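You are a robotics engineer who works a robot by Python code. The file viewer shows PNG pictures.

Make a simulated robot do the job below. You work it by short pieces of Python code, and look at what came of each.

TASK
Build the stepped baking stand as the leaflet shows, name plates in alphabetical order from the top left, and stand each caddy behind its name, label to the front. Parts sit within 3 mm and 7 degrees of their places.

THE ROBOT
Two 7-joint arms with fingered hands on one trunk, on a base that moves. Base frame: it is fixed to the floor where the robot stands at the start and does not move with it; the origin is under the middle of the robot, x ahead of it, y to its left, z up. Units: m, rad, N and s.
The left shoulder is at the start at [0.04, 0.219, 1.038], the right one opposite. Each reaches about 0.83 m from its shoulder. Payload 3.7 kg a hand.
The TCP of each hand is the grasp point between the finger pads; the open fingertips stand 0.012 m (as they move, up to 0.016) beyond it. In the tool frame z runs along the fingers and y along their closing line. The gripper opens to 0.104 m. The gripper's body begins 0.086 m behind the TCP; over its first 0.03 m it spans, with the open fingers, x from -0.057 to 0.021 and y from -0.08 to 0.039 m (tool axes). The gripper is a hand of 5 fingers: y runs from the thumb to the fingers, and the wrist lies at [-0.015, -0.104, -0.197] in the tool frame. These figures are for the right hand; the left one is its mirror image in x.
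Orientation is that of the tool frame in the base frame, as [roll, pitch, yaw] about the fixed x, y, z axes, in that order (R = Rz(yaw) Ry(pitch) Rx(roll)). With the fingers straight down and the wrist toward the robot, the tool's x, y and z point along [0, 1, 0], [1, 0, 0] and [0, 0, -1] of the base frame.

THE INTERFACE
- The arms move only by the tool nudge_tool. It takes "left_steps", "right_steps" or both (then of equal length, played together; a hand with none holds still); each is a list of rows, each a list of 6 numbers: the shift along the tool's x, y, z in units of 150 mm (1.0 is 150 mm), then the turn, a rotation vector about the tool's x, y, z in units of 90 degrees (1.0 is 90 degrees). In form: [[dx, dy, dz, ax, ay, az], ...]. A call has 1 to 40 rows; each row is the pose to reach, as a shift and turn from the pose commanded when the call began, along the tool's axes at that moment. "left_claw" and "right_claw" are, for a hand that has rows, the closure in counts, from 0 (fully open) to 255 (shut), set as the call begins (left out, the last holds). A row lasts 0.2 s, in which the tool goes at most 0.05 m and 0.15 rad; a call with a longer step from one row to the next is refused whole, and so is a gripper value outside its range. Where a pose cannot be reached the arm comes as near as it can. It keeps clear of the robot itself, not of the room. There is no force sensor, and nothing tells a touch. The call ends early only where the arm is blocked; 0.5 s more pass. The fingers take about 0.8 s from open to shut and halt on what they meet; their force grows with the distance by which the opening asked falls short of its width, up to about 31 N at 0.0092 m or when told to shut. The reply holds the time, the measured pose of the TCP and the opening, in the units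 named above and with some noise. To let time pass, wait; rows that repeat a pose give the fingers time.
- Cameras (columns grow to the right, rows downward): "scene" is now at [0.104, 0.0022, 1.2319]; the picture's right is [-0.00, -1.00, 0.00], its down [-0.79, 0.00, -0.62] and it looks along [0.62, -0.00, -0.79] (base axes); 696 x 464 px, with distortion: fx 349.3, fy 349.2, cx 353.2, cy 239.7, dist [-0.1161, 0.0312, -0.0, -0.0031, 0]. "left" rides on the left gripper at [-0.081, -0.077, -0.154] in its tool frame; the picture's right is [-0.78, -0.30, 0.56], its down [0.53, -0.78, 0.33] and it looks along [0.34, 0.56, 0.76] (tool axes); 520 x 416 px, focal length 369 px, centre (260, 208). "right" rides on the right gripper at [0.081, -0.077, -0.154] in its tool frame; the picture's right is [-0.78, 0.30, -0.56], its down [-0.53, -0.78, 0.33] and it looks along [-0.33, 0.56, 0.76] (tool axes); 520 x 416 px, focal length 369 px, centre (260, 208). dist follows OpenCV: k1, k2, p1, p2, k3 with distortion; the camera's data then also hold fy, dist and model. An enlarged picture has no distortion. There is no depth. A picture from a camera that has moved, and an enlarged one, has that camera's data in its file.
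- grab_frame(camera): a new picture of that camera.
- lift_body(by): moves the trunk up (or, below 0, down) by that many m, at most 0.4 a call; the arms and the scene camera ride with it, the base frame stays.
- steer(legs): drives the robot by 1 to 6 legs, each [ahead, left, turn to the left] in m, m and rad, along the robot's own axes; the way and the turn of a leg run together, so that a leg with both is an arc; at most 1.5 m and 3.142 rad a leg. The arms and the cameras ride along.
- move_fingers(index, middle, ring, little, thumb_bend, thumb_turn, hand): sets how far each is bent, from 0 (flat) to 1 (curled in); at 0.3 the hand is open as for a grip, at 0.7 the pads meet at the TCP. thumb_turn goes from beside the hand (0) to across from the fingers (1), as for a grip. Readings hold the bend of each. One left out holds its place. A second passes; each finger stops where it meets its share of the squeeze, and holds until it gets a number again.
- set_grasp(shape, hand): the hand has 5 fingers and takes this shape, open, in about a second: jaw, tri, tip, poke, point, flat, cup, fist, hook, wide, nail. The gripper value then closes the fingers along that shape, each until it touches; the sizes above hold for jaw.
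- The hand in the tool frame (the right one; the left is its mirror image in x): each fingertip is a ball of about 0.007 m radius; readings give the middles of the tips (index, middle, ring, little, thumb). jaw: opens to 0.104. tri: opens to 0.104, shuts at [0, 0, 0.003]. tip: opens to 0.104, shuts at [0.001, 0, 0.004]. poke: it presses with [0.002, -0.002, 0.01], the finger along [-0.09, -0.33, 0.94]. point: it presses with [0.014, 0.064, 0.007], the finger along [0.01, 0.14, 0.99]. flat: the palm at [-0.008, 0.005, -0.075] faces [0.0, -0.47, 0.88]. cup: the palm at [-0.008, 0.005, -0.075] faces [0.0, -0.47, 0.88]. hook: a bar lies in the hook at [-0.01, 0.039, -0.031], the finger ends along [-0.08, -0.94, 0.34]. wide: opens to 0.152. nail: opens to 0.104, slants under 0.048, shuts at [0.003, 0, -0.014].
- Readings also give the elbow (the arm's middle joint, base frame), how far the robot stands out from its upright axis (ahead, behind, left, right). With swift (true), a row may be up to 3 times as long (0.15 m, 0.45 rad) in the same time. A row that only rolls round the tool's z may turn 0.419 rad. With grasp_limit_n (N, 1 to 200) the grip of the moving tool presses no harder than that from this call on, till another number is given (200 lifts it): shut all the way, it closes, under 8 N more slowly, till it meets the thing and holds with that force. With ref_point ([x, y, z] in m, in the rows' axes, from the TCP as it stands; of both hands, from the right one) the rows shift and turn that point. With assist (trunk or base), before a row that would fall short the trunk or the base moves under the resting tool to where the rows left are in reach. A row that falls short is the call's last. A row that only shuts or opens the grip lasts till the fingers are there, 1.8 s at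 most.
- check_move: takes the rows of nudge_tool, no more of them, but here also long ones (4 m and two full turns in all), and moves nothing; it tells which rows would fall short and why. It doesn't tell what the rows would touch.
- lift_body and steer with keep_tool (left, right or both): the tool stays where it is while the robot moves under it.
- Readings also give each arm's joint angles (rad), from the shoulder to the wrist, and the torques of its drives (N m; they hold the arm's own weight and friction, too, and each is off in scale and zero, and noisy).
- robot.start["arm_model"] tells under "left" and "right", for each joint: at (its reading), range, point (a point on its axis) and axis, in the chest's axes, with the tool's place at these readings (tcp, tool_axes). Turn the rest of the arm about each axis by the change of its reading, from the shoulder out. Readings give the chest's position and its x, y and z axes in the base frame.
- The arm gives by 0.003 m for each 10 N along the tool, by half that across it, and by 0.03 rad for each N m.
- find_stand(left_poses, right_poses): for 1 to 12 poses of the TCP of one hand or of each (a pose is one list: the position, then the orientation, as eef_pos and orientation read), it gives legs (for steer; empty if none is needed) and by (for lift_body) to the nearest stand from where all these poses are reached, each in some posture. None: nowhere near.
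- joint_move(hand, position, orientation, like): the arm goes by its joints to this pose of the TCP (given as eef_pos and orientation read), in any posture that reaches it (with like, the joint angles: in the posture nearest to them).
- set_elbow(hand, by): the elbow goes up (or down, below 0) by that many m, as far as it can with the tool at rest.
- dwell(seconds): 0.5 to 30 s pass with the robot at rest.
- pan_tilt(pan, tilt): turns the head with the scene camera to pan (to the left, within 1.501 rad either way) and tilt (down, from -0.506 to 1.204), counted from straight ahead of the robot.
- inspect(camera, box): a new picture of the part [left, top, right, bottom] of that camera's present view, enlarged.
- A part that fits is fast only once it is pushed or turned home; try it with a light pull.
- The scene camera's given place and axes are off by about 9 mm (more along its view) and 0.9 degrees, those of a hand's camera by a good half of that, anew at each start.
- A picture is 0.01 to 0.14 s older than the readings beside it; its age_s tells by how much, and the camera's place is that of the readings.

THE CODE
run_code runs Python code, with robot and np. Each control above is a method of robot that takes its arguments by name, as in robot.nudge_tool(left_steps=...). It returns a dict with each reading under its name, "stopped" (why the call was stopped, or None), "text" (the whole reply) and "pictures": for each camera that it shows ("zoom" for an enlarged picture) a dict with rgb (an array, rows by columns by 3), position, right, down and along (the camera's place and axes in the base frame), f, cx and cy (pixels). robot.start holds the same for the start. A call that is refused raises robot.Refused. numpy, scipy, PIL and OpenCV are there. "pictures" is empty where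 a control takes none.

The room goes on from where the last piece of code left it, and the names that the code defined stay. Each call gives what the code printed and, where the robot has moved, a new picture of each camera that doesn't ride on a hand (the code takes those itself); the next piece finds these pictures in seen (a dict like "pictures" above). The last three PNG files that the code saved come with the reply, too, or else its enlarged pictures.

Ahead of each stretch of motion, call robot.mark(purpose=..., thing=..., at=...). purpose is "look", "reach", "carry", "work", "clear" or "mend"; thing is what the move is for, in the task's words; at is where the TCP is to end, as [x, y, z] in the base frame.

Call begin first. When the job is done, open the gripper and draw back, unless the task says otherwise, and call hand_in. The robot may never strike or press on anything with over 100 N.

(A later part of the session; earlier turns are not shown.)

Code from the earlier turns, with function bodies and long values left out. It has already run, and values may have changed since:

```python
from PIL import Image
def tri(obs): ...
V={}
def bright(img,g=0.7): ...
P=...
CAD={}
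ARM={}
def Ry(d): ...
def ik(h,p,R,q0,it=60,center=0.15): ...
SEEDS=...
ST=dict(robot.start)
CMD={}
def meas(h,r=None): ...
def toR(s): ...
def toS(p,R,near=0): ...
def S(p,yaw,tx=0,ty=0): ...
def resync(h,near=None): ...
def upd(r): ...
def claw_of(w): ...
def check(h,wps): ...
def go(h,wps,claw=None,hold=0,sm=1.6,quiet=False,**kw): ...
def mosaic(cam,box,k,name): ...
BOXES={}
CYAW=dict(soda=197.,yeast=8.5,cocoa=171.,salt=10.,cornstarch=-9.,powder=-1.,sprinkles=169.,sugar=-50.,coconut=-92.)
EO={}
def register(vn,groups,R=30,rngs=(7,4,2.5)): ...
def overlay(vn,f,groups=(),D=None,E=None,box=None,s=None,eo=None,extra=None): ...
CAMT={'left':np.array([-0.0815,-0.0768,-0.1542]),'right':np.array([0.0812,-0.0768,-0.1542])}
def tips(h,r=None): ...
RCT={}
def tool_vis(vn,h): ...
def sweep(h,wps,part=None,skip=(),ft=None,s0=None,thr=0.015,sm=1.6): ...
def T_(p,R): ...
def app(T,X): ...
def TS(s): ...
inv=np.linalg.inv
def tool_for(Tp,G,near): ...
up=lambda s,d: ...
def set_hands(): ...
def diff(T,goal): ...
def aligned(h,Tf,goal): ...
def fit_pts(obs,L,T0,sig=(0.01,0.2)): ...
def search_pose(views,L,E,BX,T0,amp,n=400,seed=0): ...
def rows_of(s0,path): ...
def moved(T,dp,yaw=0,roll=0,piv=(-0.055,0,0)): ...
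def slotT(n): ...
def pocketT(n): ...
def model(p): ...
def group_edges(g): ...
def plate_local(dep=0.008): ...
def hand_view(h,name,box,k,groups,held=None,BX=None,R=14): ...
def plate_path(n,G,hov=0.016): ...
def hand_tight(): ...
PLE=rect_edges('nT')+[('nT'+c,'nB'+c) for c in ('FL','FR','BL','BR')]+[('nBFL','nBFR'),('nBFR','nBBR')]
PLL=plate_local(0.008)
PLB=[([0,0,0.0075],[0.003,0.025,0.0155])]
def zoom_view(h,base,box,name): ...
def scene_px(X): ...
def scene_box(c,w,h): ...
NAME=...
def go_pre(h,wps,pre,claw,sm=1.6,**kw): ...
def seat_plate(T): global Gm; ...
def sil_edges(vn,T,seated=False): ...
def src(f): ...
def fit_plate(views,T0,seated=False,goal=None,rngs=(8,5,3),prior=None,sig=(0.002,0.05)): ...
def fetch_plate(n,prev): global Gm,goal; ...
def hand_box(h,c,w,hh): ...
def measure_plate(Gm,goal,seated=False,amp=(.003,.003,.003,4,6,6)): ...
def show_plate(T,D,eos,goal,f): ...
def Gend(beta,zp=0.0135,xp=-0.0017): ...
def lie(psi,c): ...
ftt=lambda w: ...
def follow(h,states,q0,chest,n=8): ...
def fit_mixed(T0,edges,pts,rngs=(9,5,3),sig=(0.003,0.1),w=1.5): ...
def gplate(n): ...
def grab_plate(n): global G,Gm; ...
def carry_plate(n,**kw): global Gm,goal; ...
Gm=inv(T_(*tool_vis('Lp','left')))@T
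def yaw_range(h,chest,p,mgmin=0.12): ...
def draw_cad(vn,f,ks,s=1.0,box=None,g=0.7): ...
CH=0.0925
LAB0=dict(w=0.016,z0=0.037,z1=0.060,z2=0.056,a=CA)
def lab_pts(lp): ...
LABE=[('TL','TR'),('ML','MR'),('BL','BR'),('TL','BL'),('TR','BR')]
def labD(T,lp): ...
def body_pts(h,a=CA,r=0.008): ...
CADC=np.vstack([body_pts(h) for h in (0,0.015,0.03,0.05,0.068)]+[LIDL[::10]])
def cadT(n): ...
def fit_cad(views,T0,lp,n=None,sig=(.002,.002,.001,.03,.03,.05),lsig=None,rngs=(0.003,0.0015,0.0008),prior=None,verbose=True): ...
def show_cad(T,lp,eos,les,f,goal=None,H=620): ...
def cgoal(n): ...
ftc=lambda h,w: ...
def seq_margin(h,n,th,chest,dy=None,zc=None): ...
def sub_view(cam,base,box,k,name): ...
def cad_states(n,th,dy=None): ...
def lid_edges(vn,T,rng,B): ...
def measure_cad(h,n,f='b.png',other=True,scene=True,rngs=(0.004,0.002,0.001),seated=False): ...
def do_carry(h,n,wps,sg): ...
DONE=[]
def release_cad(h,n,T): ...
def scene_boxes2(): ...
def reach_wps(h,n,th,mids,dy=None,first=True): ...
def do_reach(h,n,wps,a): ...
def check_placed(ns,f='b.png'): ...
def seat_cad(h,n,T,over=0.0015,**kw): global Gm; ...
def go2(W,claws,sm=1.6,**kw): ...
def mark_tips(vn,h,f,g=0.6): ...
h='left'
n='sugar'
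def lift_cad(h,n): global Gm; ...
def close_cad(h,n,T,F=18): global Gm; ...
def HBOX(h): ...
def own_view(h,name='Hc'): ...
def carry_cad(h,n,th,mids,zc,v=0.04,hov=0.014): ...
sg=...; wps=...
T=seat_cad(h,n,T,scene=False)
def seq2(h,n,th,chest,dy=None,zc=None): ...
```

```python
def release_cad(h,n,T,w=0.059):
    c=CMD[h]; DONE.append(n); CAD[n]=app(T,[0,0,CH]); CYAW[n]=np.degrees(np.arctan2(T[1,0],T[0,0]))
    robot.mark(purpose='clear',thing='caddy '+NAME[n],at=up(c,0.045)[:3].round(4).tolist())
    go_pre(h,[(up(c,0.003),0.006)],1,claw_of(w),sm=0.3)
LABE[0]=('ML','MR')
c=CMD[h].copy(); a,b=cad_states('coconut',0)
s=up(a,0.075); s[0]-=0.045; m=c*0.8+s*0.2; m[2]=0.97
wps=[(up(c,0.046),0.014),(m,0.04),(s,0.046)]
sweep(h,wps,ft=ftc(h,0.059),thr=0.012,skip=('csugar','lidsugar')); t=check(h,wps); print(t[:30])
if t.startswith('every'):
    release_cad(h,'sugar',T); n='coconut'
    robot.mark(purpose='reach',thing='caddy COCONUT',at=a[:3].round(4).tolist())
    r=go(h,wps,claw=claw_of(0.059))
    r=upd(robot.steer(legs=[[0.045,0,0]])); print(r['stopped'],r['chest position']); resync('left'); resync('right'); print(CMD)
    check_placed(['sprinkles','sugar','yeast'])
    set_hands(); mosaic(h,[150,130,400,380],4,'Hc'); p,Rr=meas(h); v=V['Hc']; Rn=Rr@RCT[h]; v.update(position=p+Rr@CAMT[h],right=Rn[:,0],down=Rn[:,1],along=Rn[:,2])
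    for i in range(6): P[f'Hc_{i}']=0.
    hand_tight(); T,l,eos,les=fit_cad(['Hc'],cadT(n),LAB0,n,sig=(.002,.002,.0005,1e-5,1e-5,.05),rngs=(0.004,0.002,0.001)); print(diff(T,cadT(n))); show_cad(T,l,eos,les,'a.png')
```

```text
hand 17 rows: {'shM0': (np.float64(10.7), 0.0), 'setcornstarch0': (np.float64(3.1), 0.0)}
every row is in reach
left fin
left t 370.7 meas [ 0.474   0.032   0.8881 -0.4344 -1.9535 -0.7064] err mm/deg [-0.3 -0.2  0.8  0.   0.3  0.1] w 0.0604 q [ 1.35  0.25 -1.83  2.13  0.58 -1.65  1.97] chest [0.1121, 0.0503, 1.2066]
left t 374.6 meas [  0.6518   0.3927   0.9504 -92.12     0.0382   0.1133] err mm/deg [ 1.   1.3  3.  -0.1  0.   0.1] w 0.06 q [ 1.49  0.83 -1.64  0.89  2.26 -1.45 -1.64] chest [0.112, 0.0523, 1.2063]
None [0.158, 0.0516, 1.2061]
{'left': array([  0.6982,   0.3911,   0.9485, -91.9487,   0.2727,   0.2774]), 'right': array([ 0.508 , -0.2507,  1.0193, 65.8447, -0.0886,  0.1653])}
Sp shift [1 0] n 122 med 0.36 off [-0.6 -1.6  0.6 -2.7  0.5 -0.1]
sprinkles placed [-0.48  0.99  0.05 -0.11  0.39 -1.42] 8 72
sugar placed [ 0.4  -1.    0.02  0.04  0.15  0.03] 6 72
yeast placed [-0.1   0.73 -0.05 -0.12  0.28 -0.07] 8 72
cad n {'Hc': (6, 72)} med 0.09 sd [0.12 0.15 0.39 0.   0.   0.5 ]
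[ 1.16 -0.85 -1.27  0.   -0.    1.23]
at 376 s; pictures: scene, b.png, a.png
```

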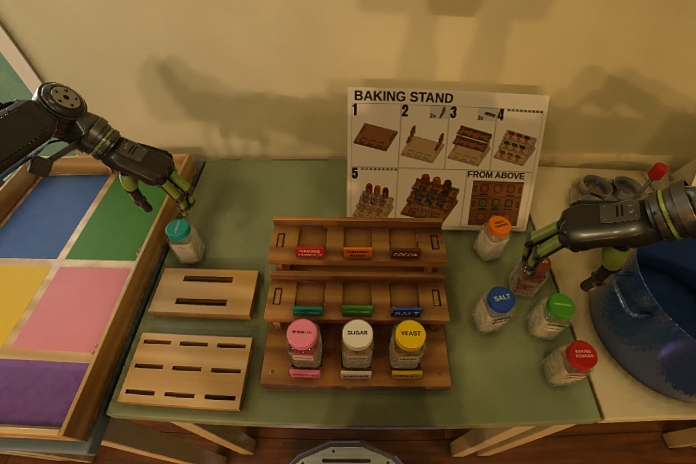

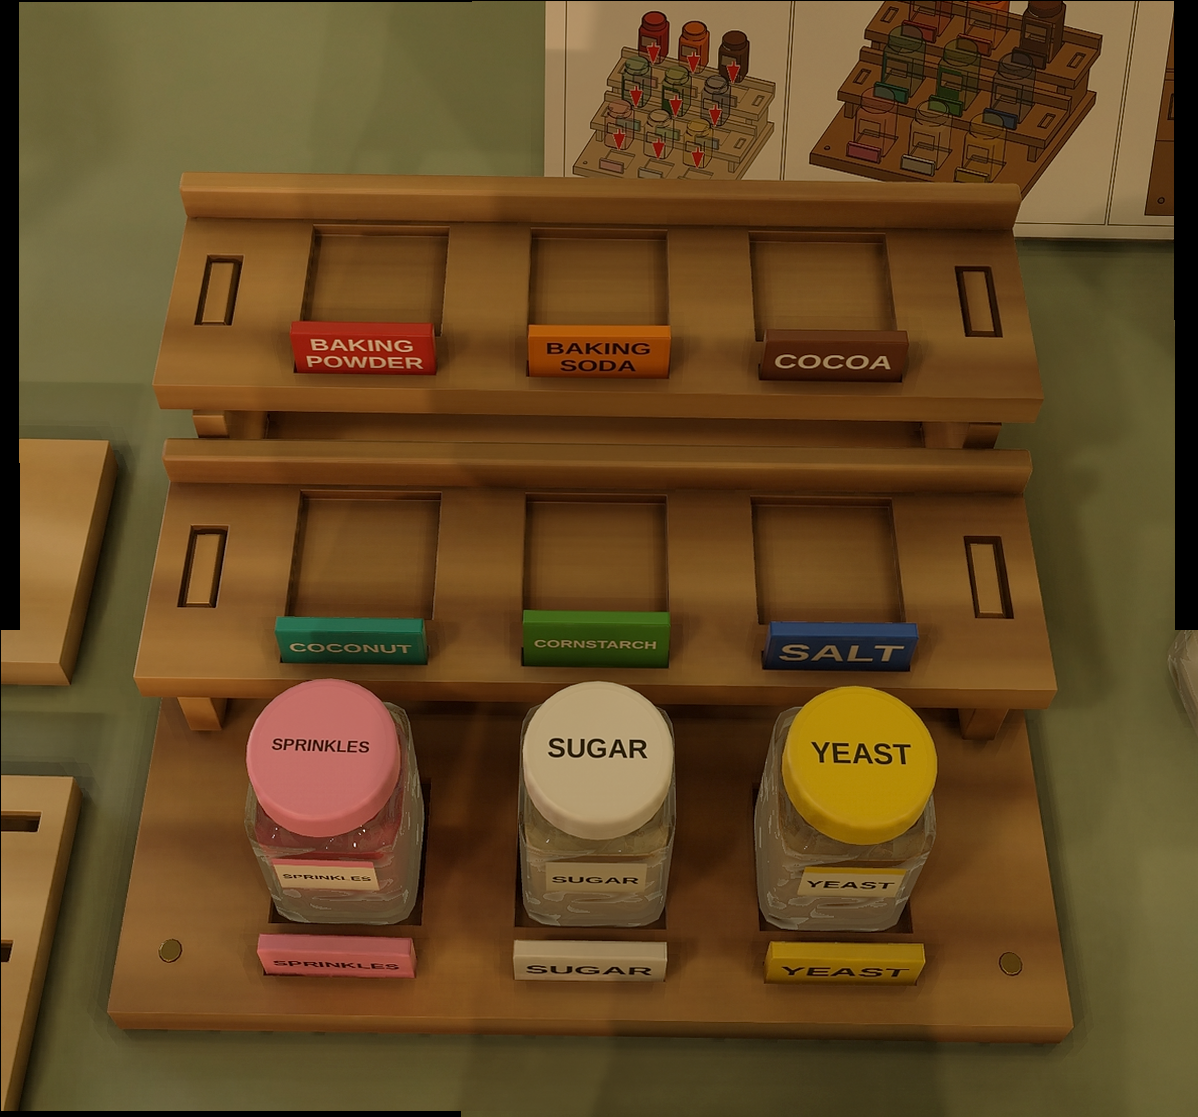

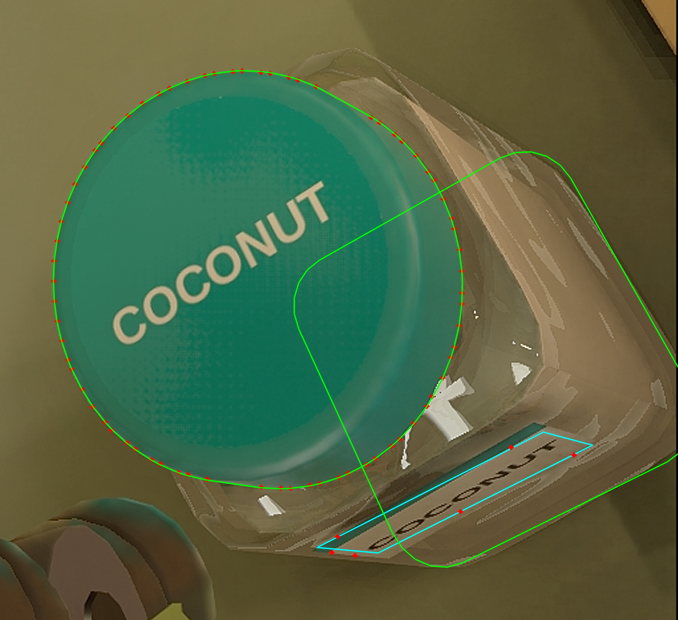

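```python
CAD[n]=app(T,[0,0,CH]); CAD[n][2]=0.892; CYAW[n]=np.degrees(np.arctan2(T[1,0],T[0,0]))
for i in range(6): P[f'Op_{i}']=0.
hand_view('right','Op',[0,0,520,416],2,['base','M','U'],R=10); ctr=slotT('cornstarch')[:3,3]
sub_view('right','Op',hand_box('right',ctr,130,104),6,'Oc'); sub_view('scene','Sp',scene_box(ctr,150,76),6,'Sc'); hand_tight()
for m in ('cornstarch','coconut','salt'):
    g=slotT(m); bx=BOXES.pop('set'+m+'0')
    vs=['Oc','Sc'] if m=='cornstarch' else ['Sc']
    T1=search_pose(vs,PLL,PLE[:8],PLB,g@T_([0,0,0.002*(m=='cornstarch')],np.eye(3)),(.0008,.0008,.005 if m=='cornstarch' else .001,3,6,1))
    Tq,D,eos=fit_plate(vs,T1,True,g,rngs=(5,3),prior=T1,sig=(0.001,0.05)); BOXES['set'+m+'0']=bx; print(m,diff(Tq,g))
    if m=='cornstarch': show_plate(Tq,D,eos,g,'a.png')
Image.fromarray(bright(V['Sc']['rgb'],0.7)).save('b.png'); Image.fromarray(bright(V['Oc']['rgb'],0.7)).save('c.png')
```

```text
Op shift [-1  1] n 64 med 0.31 off [ 2.3 -1.5 -0.3 -1.9 -5.6  1.5]
n {'Oc': 2, 'Sc': 4} rms 0.24 sd [0.75 0.7  0.93 1.9  1.96 0.79]
cornstarch [ 0.71 -0.87 -1.53 -1.77 -3.44 -0.77]
n {'Sc': 8} rms 0.32 sd [0.74 0.29 0.93 1.1  1.99 0.81]
coconut [ 0.54 -0.04 -0.52  0.65 -1.49  0.42]
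n {'Sc': 6} rms 0.28 sd [0.75 0.31 0.91 1.25 2.03 0.89]
salt [-0.12 -0.25  0.76 -0.71  0.72 -0.21]
at 376 s; pictures: a.png, b.png, c.png
```

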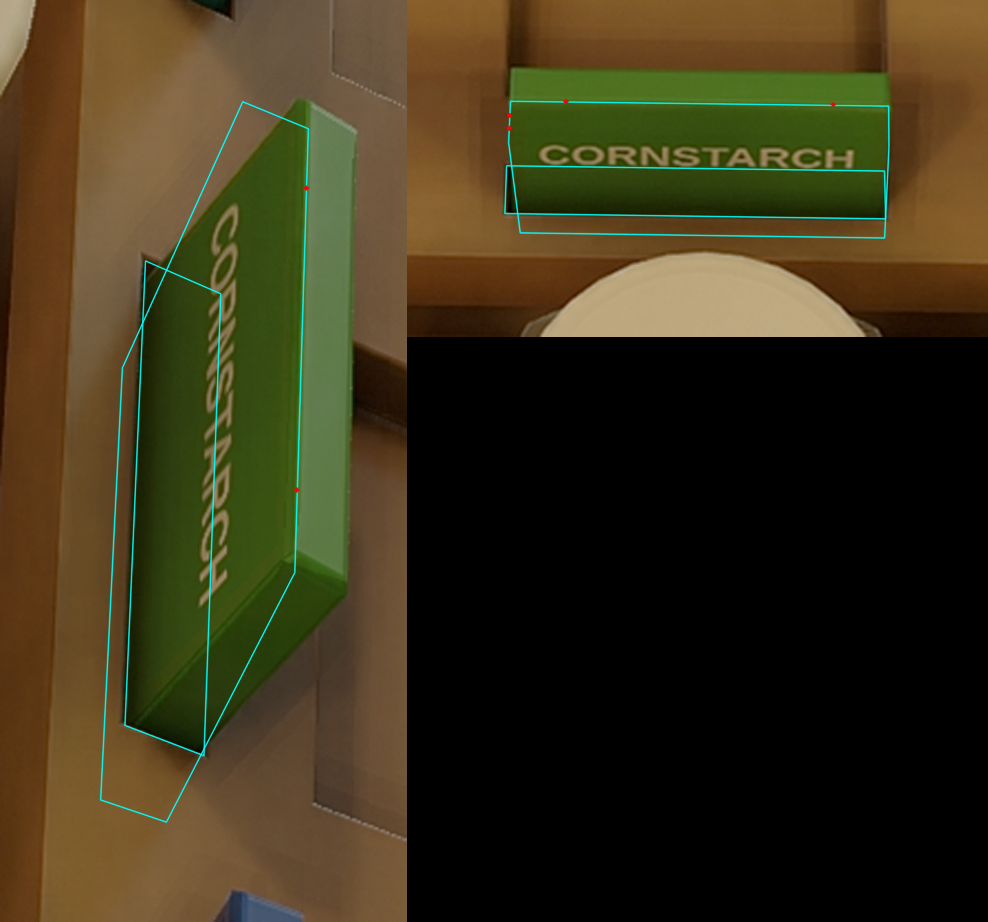

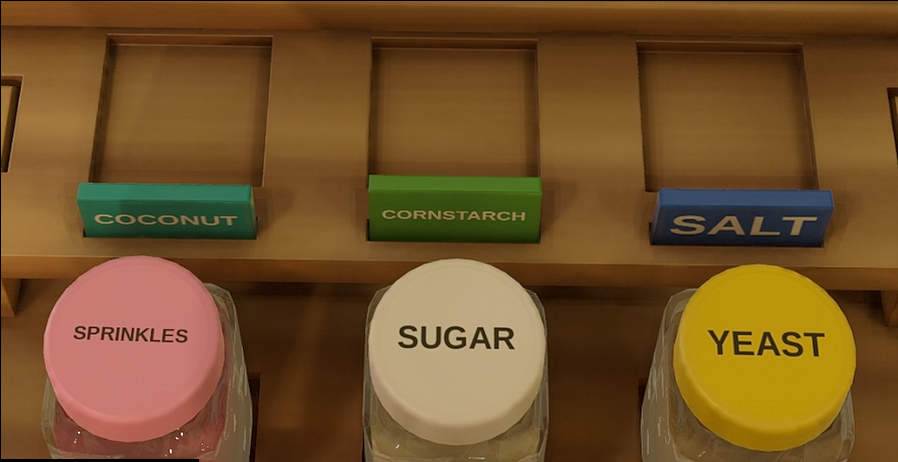

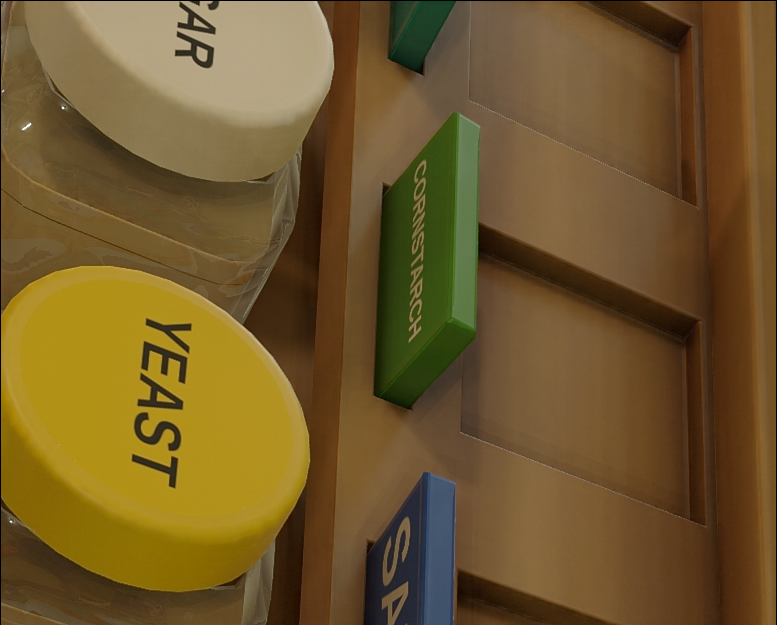

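```python
g=slotT('cornstarch')
ob=dict(nTFR=((451,322),(541,193)),nTBR=((476,333),(541,177)),nTFL=((458,111),(368,190)),nTBL=((480,124),(369,175)))
for k,(a_,b_) in ob.items():
    X,e=tri([(V['Oc'],*a_),(V['Sc'],*b_)]); print(k,(app(inv(g),X)*1000).round(1),e)
T1=fit_pts([(vn,k,np.array(uv)) for k,o in ob.items() for vn,uv in zip(('Oc','Sc'),o)],PLL,g@T_([0,0,0],Ry(7)),sig=(0.002,0.2)); print(diff(T1,g))
bx=BOXES.pop('setcornstarch0'); Tq,D,eos=fit_plate(['Oc','Sc'],T1,True,g,rngs=(4,3),prior=T1,sig=(0.002,0.1)); BOXES['setcornstarch0']=bx; print(diff(Tq,g)); show_plate(Tq,D,eos,g,'a.png')
```

```text
nTFR [  1.2 -25.   23.2] [0.0, 0.0]
nTBR [  6.1 -25.1  23.2] [0.0001, 0.0001]
nTFL [ 1.3 24.9 23.5] [0.0001, 0.0001]
nTBL [ 6.  24.8 23.1] [0.0001, 0.0001]
pts res [-0.9 -1.6  0.1  0.2  1.5  3.2 -0.6 -0.1 -2.  -2.3  0.4  0.7  2.2  1.8 -0.  -0.5]
[-0.33  0.05  0.66  0.5  10.15  0.25]
n {'Oc': 4, 'Sc': 10} rms 0.35 sd [1.2  0.31 0.39 0.97 3.31 0.82]
[-0.57 -0.27  0.72 -0.11  9.81  0.08]
at 376 s; pictures: a.png
```

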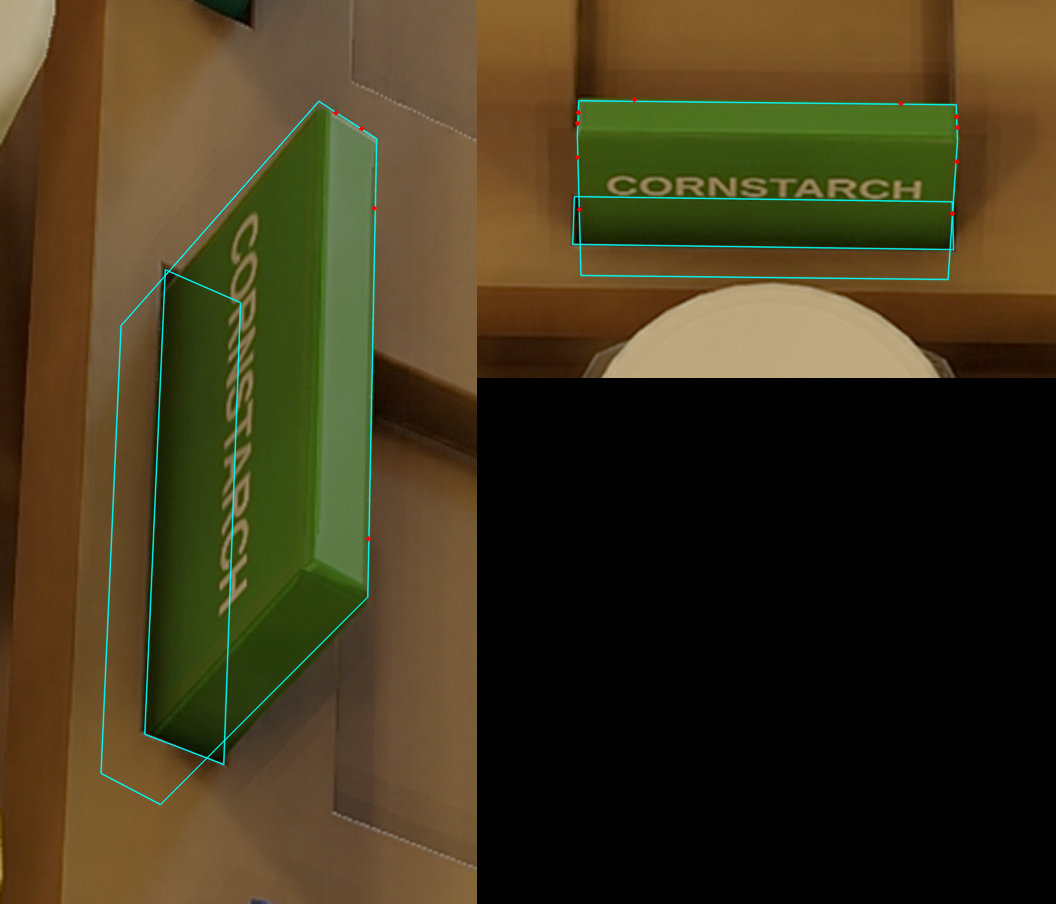

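```python
ZG=CH-0.006; h='left'; n='coconut'
def close_cad(h,n,T,F=18,lid=False):
    global Gm
    e=app(inv(T_(*meas(h))),app(T,[0,0,CH])); d=meas(h)[1]@np.r_[e[:2],0]*0.85; d[2]=-(e[2]+0.0052) if lid and abs(e[2]+0.0052)>0.001 else 0
    dy=(np.degrees(np.arctan2(T[1,0],T[0,0]))-toS(*meas(h))[3]+45)%90-45; print('yaw off',round(dy,2))
    if np.linalg.norm(d)>0.0016 or abs(dy)>2 or d[2]!=0:
        s=CMD[h].copy(); s[:3]+=d; s[3]+=dy; go(h,[(s,0.004)],sm=0.3,quiet=True)
    r=go(h,[],claw=255,hold=4,grasp_limit_n=F); print(np.array(r[h+'_fingertips'])[[0,1,4]].tolist())
    own_view(h); T2,l,eos,les=fit_cad(['Hc'],T,LAB0,n,sig=(.002,.002,.0007,.02,.02,.05),rngs=(0.003,0.0015,0.0008)); print('shift on closing',diff(T2,T))
    Gm=inv(T_(*meas(h)))@T2; print('lid in tool',app(Gm,[0,0,CH]).round(4)); show_cad(T2,l,eos,les,'a.png',H=600); return T2
a,b=cad_states(n,0); wps=[(up(a,0.022),0.02),(a,0.010)]
T=do_reach(h,n,wps,a)
if T is not None and np.linalg.norm(app(inv(T_(*meas(h)))@T,[0,0,CH])[:2])<0.005:
    T=close_cad(h,n,T,F=16,lid=True)
```

```text
left t 377.6 meas [  0.6959   0.3924   0.8879 -90.8021  -0.1485   0.0021] err mm/deg [-1.1  1.9  1.9 -0.  -0.1  0. ] w 0.062 q [ 1.35  0.79 -1.61  0.82  2.25 -1.37 -1.71] chest [0.1562, 0.0514, 1.2068]
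cad n {'Hc': (6, 60)} med 0.14 sd [0.12 0.12 0.25 0.   0.   0.26]
[ 0.2   1.13  0.1   0.   -0.    1.42] lid in tool [ 0.0013  0.0008 -0.0042]
yaw off 1.45
left t 380.1 meas [  0.696    0.391    0.8869 -89.4842  -0.0933   0.2284] err mm/deg [-2.1  1.1  1.9 -0.2 -0.1  0.2] w 0.0379 q [ 1.35  0.8  -1.6   0.83  2.25 -1.35 -1.69] chest [0.1561, 0.0514, 1.2068]
[[-0.0096, 0.0265, 0.0038], [0.0087, 0.0261, 0.0041], [-0.0002, -0.0289, 0.003]]
cad n {'Hc': (6, 44)} med 0.11 sd [0.25 0.91 0.36 0.58 0.24 0.44]
shift on closing [-0.55  0.49  0.22  0.63  0.11  1.32]
lid in tool [ 0.0008 -0.0001 -0.0054]
at 380 s; pictures: scene, a.png
```

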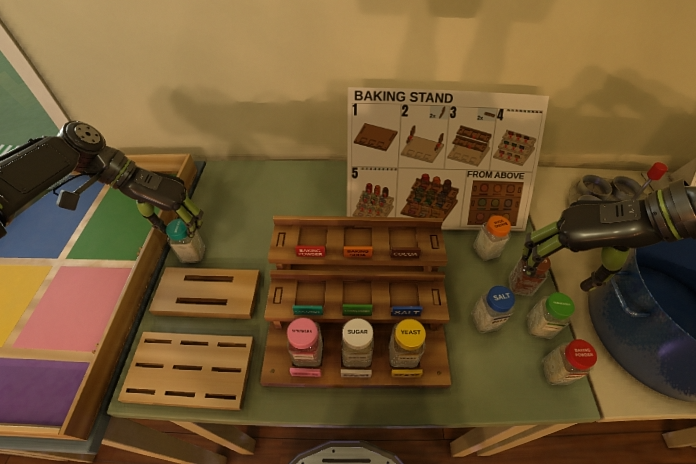

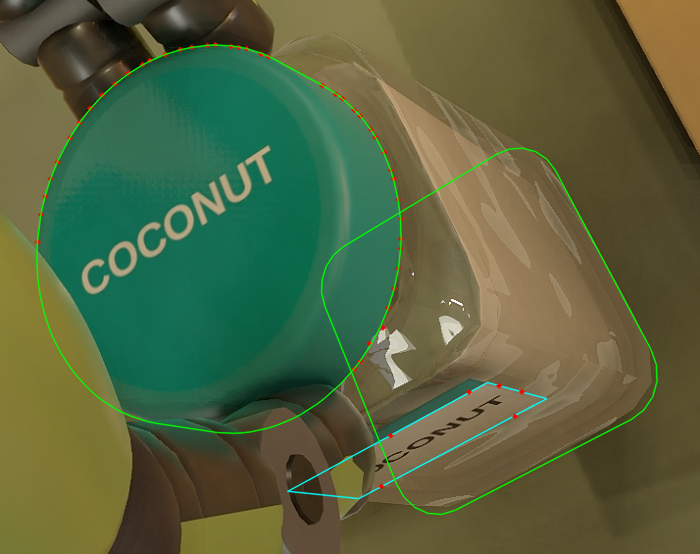

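```python
T0_=T_(*meas(h))@Gm; G0=Gm.copy(); T=lift_cad(h,n); slip=abs(app(Gm,[0,0,CH])[2]-app(G0,[0,0,CH])[2]); print('slip',slip)
def carry_cad(h,n,th,mids,zc,v=0.04,hov=0.027):
    c=CMD[h]; G=inv(TS(c))@T_(*meas(h))@Gm; sg=tool_for(cgoal(n),G,th); dz=sg[2]-cgoal(n)[2,3]
    wps=[]
    for m in mids:
        s=c*(1-m[0])+sg*m[0]; s[:3]=[m[1],m[2],(m[3] if len(m)>3 else zc)+dz]; wps.append((s,v if wps else v*0.7))
    s=sg.copy(); s[2]=max(sg[2]+0.045,min(wps[-1][0][2],zc+dz)); wps+=[(s,v*0.7),(up(sg,hov),0.012)]
    sweep(h,wps+[(sg,0.01)],app(G,CADC),skip=('c'+n,'lid'+n,'table'),thr=0.015); return wps,sg
def seat_cad(h,n,T,over=0.0015,**kw):
    global Gm
    goal=cgoal(n); Gm=inv(T_(*tool_vis('Hp',h)))@T; sg=aligned(h,T,goal); z=diff(T,goal)[2]/1000
    e=meas(h)[0]-CMD[h][:3]; sg[:2]+=0.4*e[:2]
    wps=[(up(sg,min(z,0.023)),0.003),(up(sg,0.009),0.007),(up(sg,-over),0.004)]
    r=go(h,wps,sm=1.0)
    return measure_cad(h,n,'c.png',**kw)
if slip<0.002 and ST[h+'_gripper_width']>0.033:
    wps,sg=carry_cad(h,n,0,[(0.1,0.68,0.385,0.85),(0.6,0.59,0.30,0.905),(1.0,0.564,0.20,0.908)],0.905,v=0.034)
    if do_carry(h,n,wps,sg): T=measure_cad(h,n)
```

```text
left t 381.3 meas [  0.6957   0.391    0.9005 -89.4842  -0.0928   0.1711] err mm/deg [-2.4  1.1  1.5 -0.2 -0.1  0.2] w 0.0371 q [ 1.37  0.82 -1.6   0.87  2.24 -1.36 -1.66] chest [0.1563, 0.0516, 1.2068]
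[[-0.0091, 0.0254, 0.0048], [0.0087, 0.0261, 0.0041], [0.0003, -0.0285, 0.0028]]
cad n {'Hc': (6, 46)} med 0.11 sd [0.26 0.81 0.36 0.53 0.23 0.46]
shift in hand on lifting [ 0.57  0.46 -2.09  0.28 -0.19  4.29]
lid in tool [ 0.0012 -0.0001 -0.0033]
slip 0.0020924660116885957
at 381 s; pictures: scene, b.png
```

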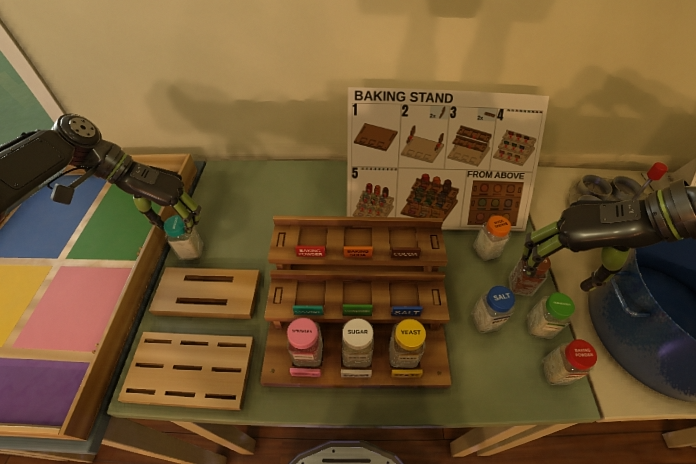

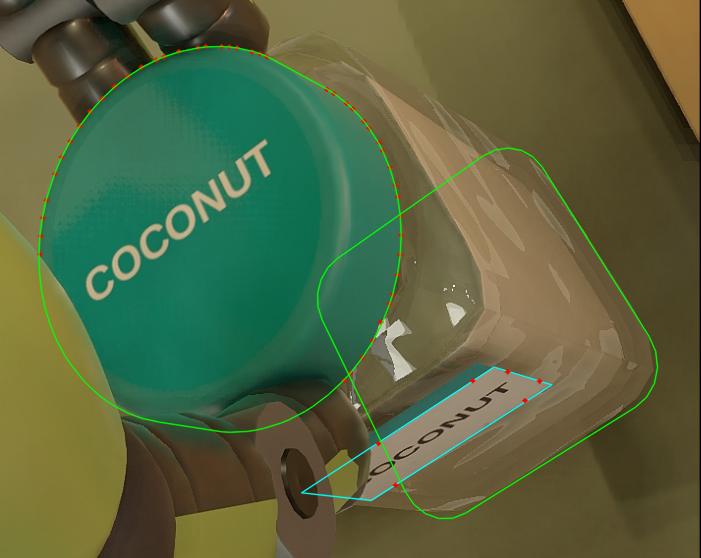

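```python
G0=Gm.copy(); a0=V['Hc']['rgb'].copy()
r=upd(robot.dwell(seconds=1.5)); print(np.array(r['left_fingertips'])[[0,1,4]].tolist(),r['left_gripper_width'])
Tp=T_(*meas(h))@Gm; own_view(h); T2,l,eos,les=fit_cad(['Hc'],Tp,LAB0,n,sig=(.002,.002,.002,.03,.03,.05),rngs=(0.003,0.0015,0.001)); print('creep',diff(T2,Tp))
Image.fromarray(np.hstack([bright(a0,0.7),np.clip(np.abs(a0.astype(int)-V['Hc']['rgb'])*5,0,255).astype('uint8')])).save('a.png')
```

```text
[[-0.0091, 0.0254, 0.0048], [0.0087, 0.0261, 0.0041], [0.0003, -0.0285, 0.0028]] 0.0371
cad n {'Hc': (6, 46)} med 0.11 sd [0.27 0.76 0.35 0.49 0.23 0.44]
creep [ 0.11  0.   -0.05  0.02 -0.07  0.09]
at 383 s; pictures: scene, a.png
```

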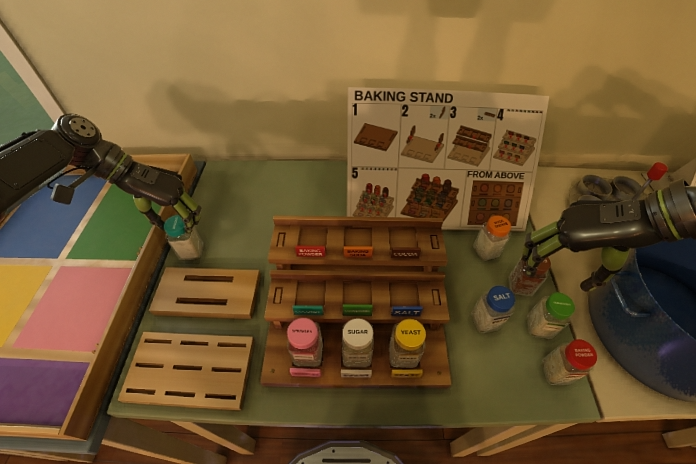

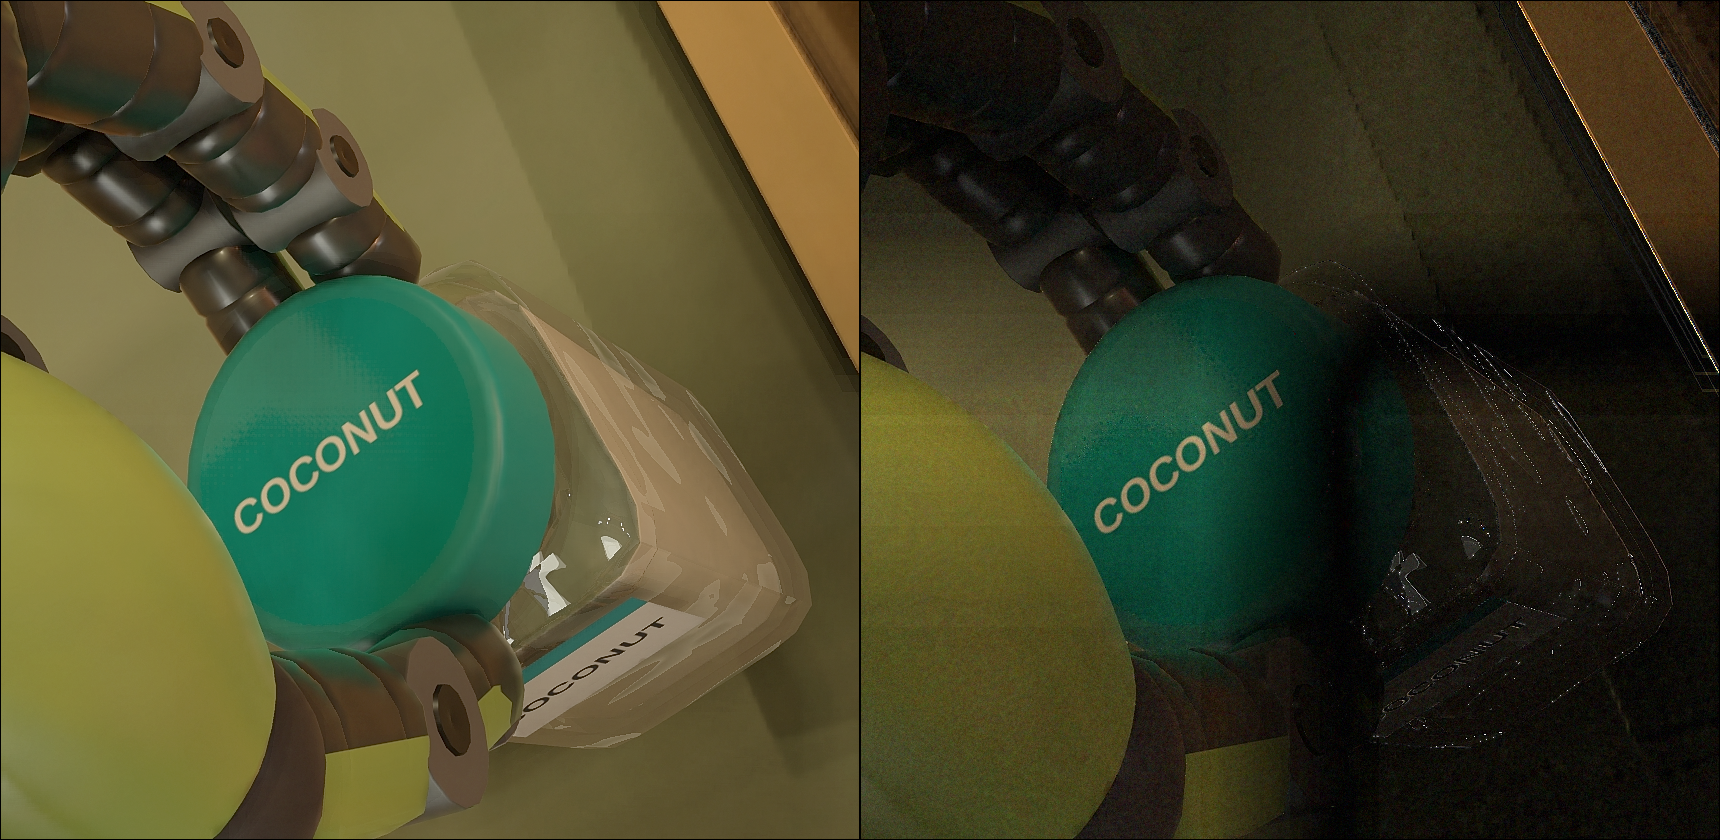

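```python
wps,sg=carry_cad(h,n,0,[(0.1,0.68,0.385,0.845),(0.6,0.59,0.30,0.90),(1.0,0.564,0.20,0.906)],0.905,v=0.03)
if do_carry(h,n,wps,sg): T=measure_cad(h,n)
```

```text
hand 22 rows: {}
part 22 rows: {'shM0': (np.float64(-5.5), 22.0), 'shM1': (np.float64(4.2), 19.0), 'setcoconut0': (np.float64(12.2), 18.3)}
left t 386.9 meas [ 0.5669  0.115   0.9752 -6.0597 -0.3343 -0.9782] err mm/deg [-1.5 -1.1  2.7 -0.1 -0.2 -0.1] w 0.0364 q [ 1.61  0.59 -1.76  2.26  0.82 -1.44  1.66] chest [0.1559, 0.0506, 1.2088]
[[-0.0091, 0.0254, 0.0048], [0.0091, 0.0254, 0.0036], [-0.0013, -0.0288, 0.0028]]
Hp shift [ 2 -1] n 62 med 0.34 off [-0.7 -0.3  1.  -1.9  2.2  2.5]
Sp shift [1 0] n 90 med 0.26 off [-0.1 -0.5  0.1 -1.1 -0.2  0.1]
Op shift [ 1 -1] n 70 med 0.38 off [ 0.  -0.4 -2.1 -3.7 -2.   1.9]
cad n {'Hc': (6, 45), 'Sc': (8, 29), 'Oc': (0, 0)} med 0.21 sd [0.23 0.66 0.28 0.44 0.21 0.45]
coconut to goal [-0.56 -0.55 28.02 -1.35  0.15  1.07] vs expected [-0.65 -2.3   0.16 -1.4  -0.04  1.12]
at 387 s; pictures: scene, b.png
```

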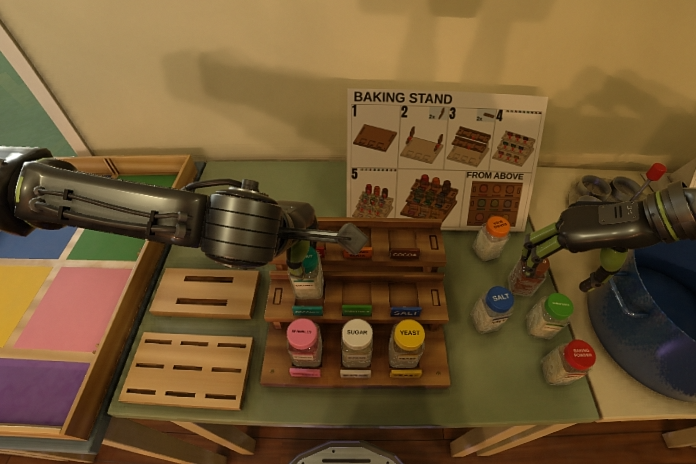

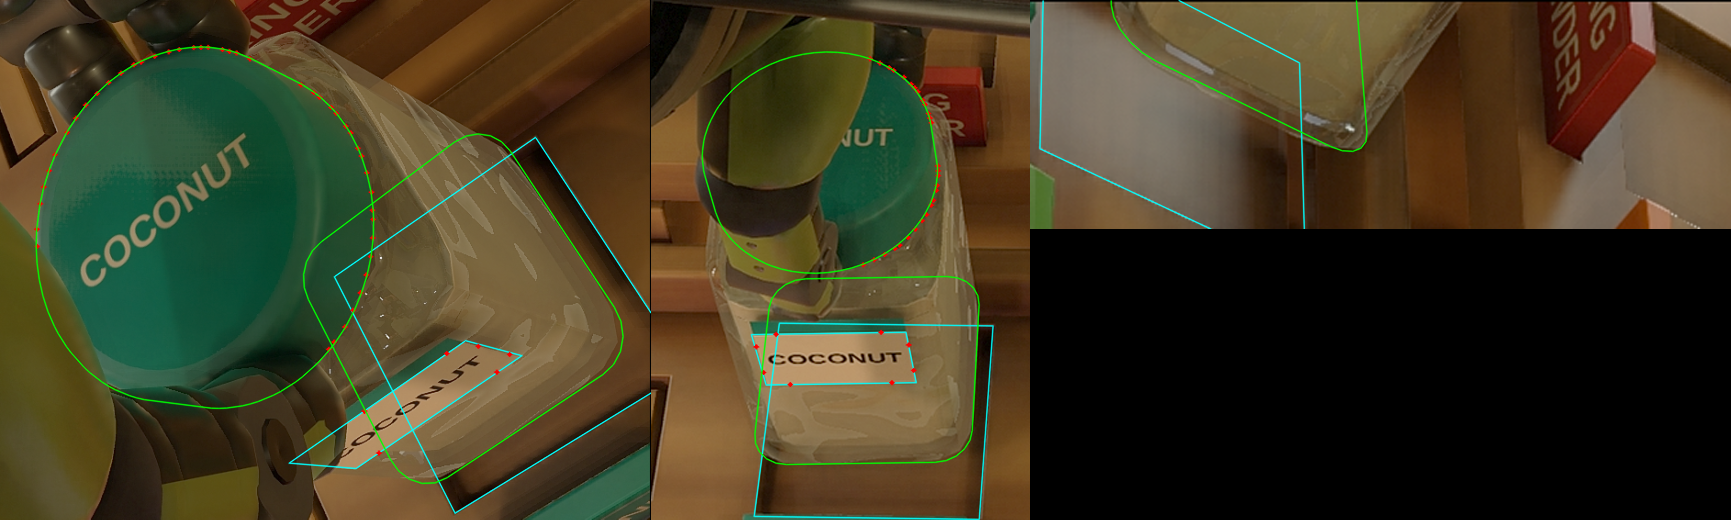

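```python
T=seat_cad(h,n,T,other=False)
```

```text
left t 388.7 meas [ 0.5672  0.1137  0.9487 -6.8761  1.1809 -1.2152] err mm/deg [-0.9 -0.4  5.7  0.1 -0.  -0.2] w 0.0364 q [ 1.56  0.57 -1.81  2.24  0.74 -1.44  1.67] chest [0.1556, 0.0505, 1.2089]
Hp shift [-3 -2] n 60 med 0.52 off [-0.2 -0.4  0.6 -5.   4.9 -0.5]
Sp shift [1 0] n 96 med 0.27 off [-0.5 -1.4  0.5 -2.5  0.4  0.2]
cad n {'Hc': (6, 46), 'Sc': (8, 31)} med 0.21 sd [0.26 0.71 0.31 0.46 0.21 0.51]
coconut to goal [-1.49 -0.11  1.29 -0.24  0.52 -1.3 ] vs expected [-0.29  0.31  0.21 -0.28  0.42 -1.75]
at 389 s; pictures: scene, c.png
```

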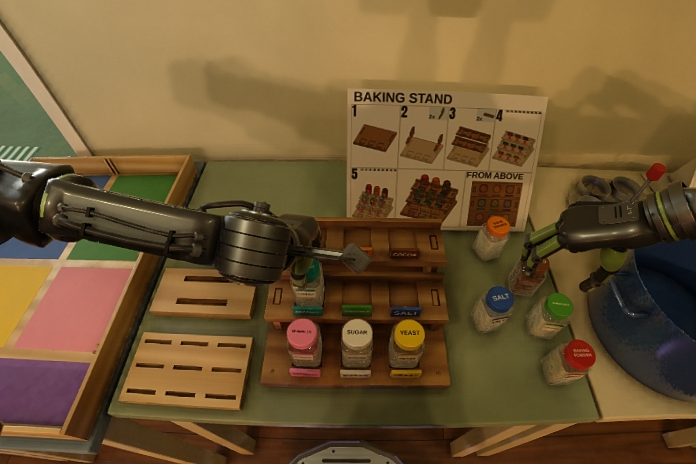

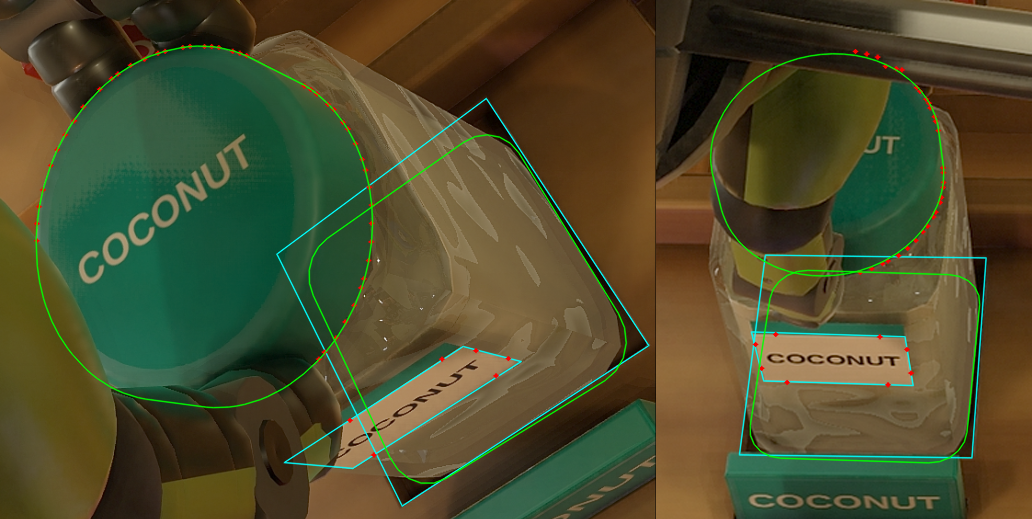

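```python
g=slotT('cornstarch'); idx=np.array(ST['right_fingertips'])[0]
def nud(xp,zp=0.020):
    s=S([0,0,0],90,0,-5); s[:3]=app(g,[xp,0,zp])-toR(s)@idx; return s
s0=nud(0.0175); c=CMD['right']; m=c*0.3+s0*0.7; m[2]=0.97
wR=[(m,0.03),(up(s0,0.035),0.025),(s0,0.010)]
c=CMD['left']; sL=S([0.53,0.31,1.07],-82); m=c*0.75+sL*0.25; m[2]=1.02
wL=[(up(c,0.028),0.016),(m,0.04),(sL,0.046)]
sweep('right',wR+[(nud(0.0107),0.003)],thr=0.015); sweep('left',wL,ft=ftc('left',0.06),thr=0.012)
t1,t2=check('left',wL),check('right',wR); print(t1[:30],t2[:30])
if t1.startswith('every') and t2.startswith('every'):
    release_cad('left','coconut',T,w=0.058)
    robot.mark(purpose='mend',thing='name plate CORNSTARCH',at=nud(0.0107)[:3].round(4).tolist())
    r=go2({'left':wL,'right':wR},{'left':claw_of(0.058),'right':claw_of(0.062)})
    print('index in slot frame',(app(inv(g),tips('right')[0])*1000).round(1))
    check_placed(['coconut'])
    hand_view('right','Hp',[0,0,520,416],2,['base','M','U'],R=10); print((app(inv(g),app(T_(*tool_vis('Hp','right')),np.array(ST['right_fingertips'])[0]))*1000).round(1))
    sub_view('right','Hp',hand_box('right',app(g,[0,0,0.015]),150,120),4,'Hc'); Image.fromarray(bright(V['Hc']['rgb'],0.7)).save('a.png')
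```

```text
hand 17 rows: {'shM0': (np.float64(12.5), 15.0), 'setsalt0': (np.float64(8.8), 17.0), 'setcornstarch0': (np.float64(0.2), 17.0)}
hand 13 rows: {'setpowder0': (np.float64(5.6), 0.0)}
every row is in reach
left fin every row is in reach
right fi
left t 390.2 meas [ 0.5658  0.1134  0.9486 -6.8748  1.1946 -1.1014] err mm/deg [-2.3 -0.7  2.6  0.1 -0.  -0. ] w 0.0596 q [ 1.56  0.57 -1.8   2.24  0.74 -1.44  1.67] chest [0.1557, 0.0504, 1.2088]
left t 394.4 meas [  0.5265   0.3106   1.0716 -81.9793  -0.3421  -0.2796] err mm/deg [-3.5  0.6  1.6  0.  -0.3 -0.3] w 0.0596 q [ 1.8   1.35 -1.62  1.99  2.15 -1.24 -0.83] chest [0.1565, 0.0541, 1.2046]
right t 394.4 meas [ 0.55   -0.007   0.8881 89.6732 -0.176  -4.8692] err mm/deg [-2.4 -0.5  0.4 -0.3 -0.2  0.1] w 0.0628 q [ 1.14  0.77 -1.44  1.95  1.44 -0.91 -0.51] chest [0.1565, 0.0541, 1.2046]
index in slot frame [15.3 -0.5 20.3]
Sp shift [ 1 -1] n 78 med 0.29 off [ 1.3 -2.5  0.7 -4.5 -2.3  0.7]
coconut placed [-0.49  0.26 -0.08  0.09  0.36 -1.09] 8 72
Hp shift [5 5] n 38 med 0.21 off [-0.6 -0.5  1.   0.3  1.3  0.9]
[15.1  0.4 19.5]
at 394 s; pictures: scene, b.png, a.png
```

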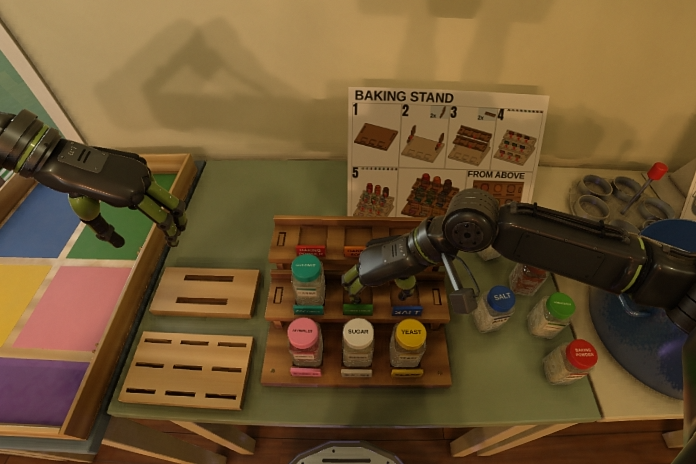

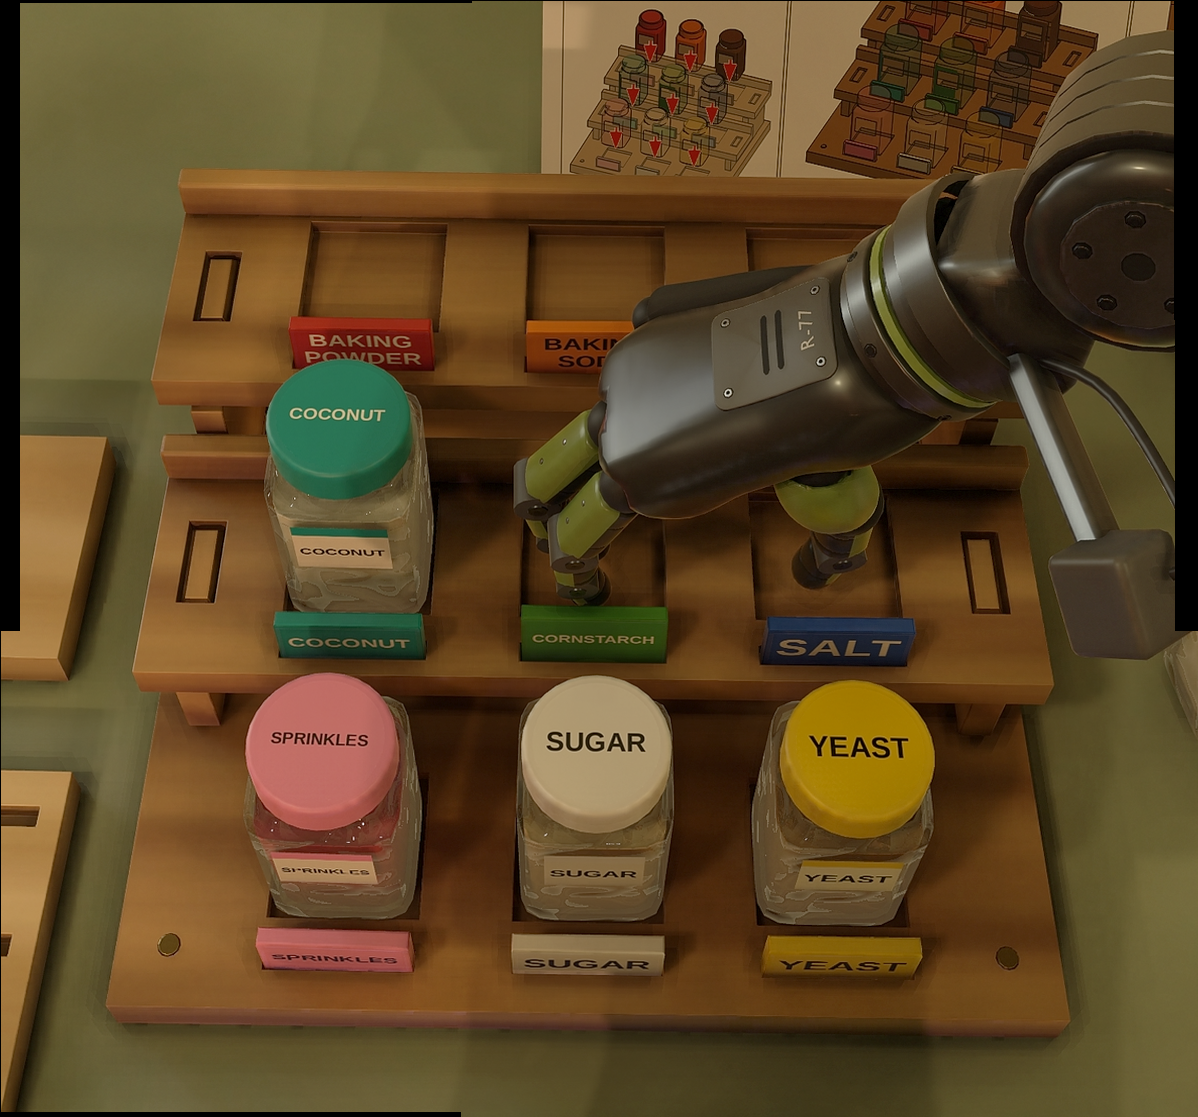

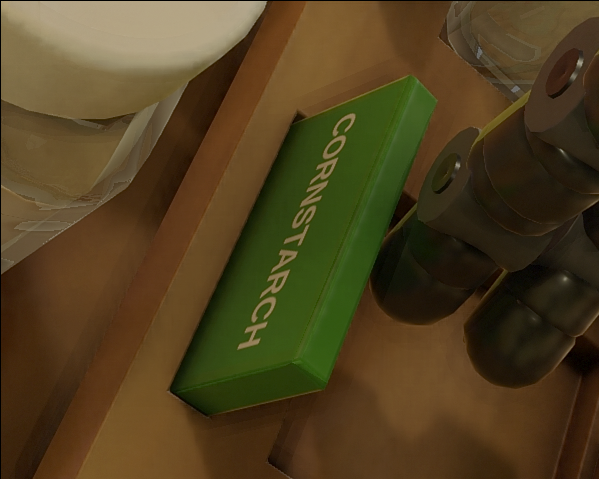

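```python
s=CMD['right'].copy(); s[0]-=0.0045
robot.mark(purpose='mend',thing='name plate CORNSTARCH',at=s[:3].round(4).tolist())
r=go('right',[(s,0.0012)],sm=0.5); print('index in slot frame',(app(inv(g),tips('right')[0])*1000).round(1))
def look_corn():
    hand_view('right','Hp',[0,0,520,416],2,['base','M','U'],R=10); sub_view('right','Hp',hand_box('right',app(g,[0,0,0.015]),150,120),4,'Hc')
    set_hands(); mosaic('scene',scene_box(np.array([0.56,0.03,0.88]),230,220),4,'Sp'); register('Sp',['base','M','U'],R=10); EO.pop('Sp'); sub_view('scene','Sp',scene_box(g[:3,3],150,76),6,'Sc')
    D={k:app(g,v) for k,v in PLL.items()}; overlay('Hc','a.png',D=D,E=PLE[:4],eo=[],s=1.6); overlay('Sc','b.png',D=D,E=PLE[:4],eo=[],s=1.5)
look_corn()
```

```text
right t 395.8 meas [ 0.5448 -0.0064  0.8879 90.0898 -0.0262 -4.8702] err mm/deg [-3.1  0.1  0.2  0.1 -0.   0.1] w 0.0628 q [ 1.13  0.78 -1.44  1.97  1.44 -0.91 -0.5 ] chest [0.1565, 0.0542, 1.2046]
index in slot frame [ 9.8  0.  20.2]
Hp shift [ 0 -3] n 34 med 0.21 off [ 0.4  0.5  0.1 -0.  -1.4 -0.5]
Sp shift [0 0] n 76 med 0.27 off [ 1.2 -2.3  0.8 -4.  -2.2  0.4]
at 396 s; pictures: scene, a.png, b.png
```

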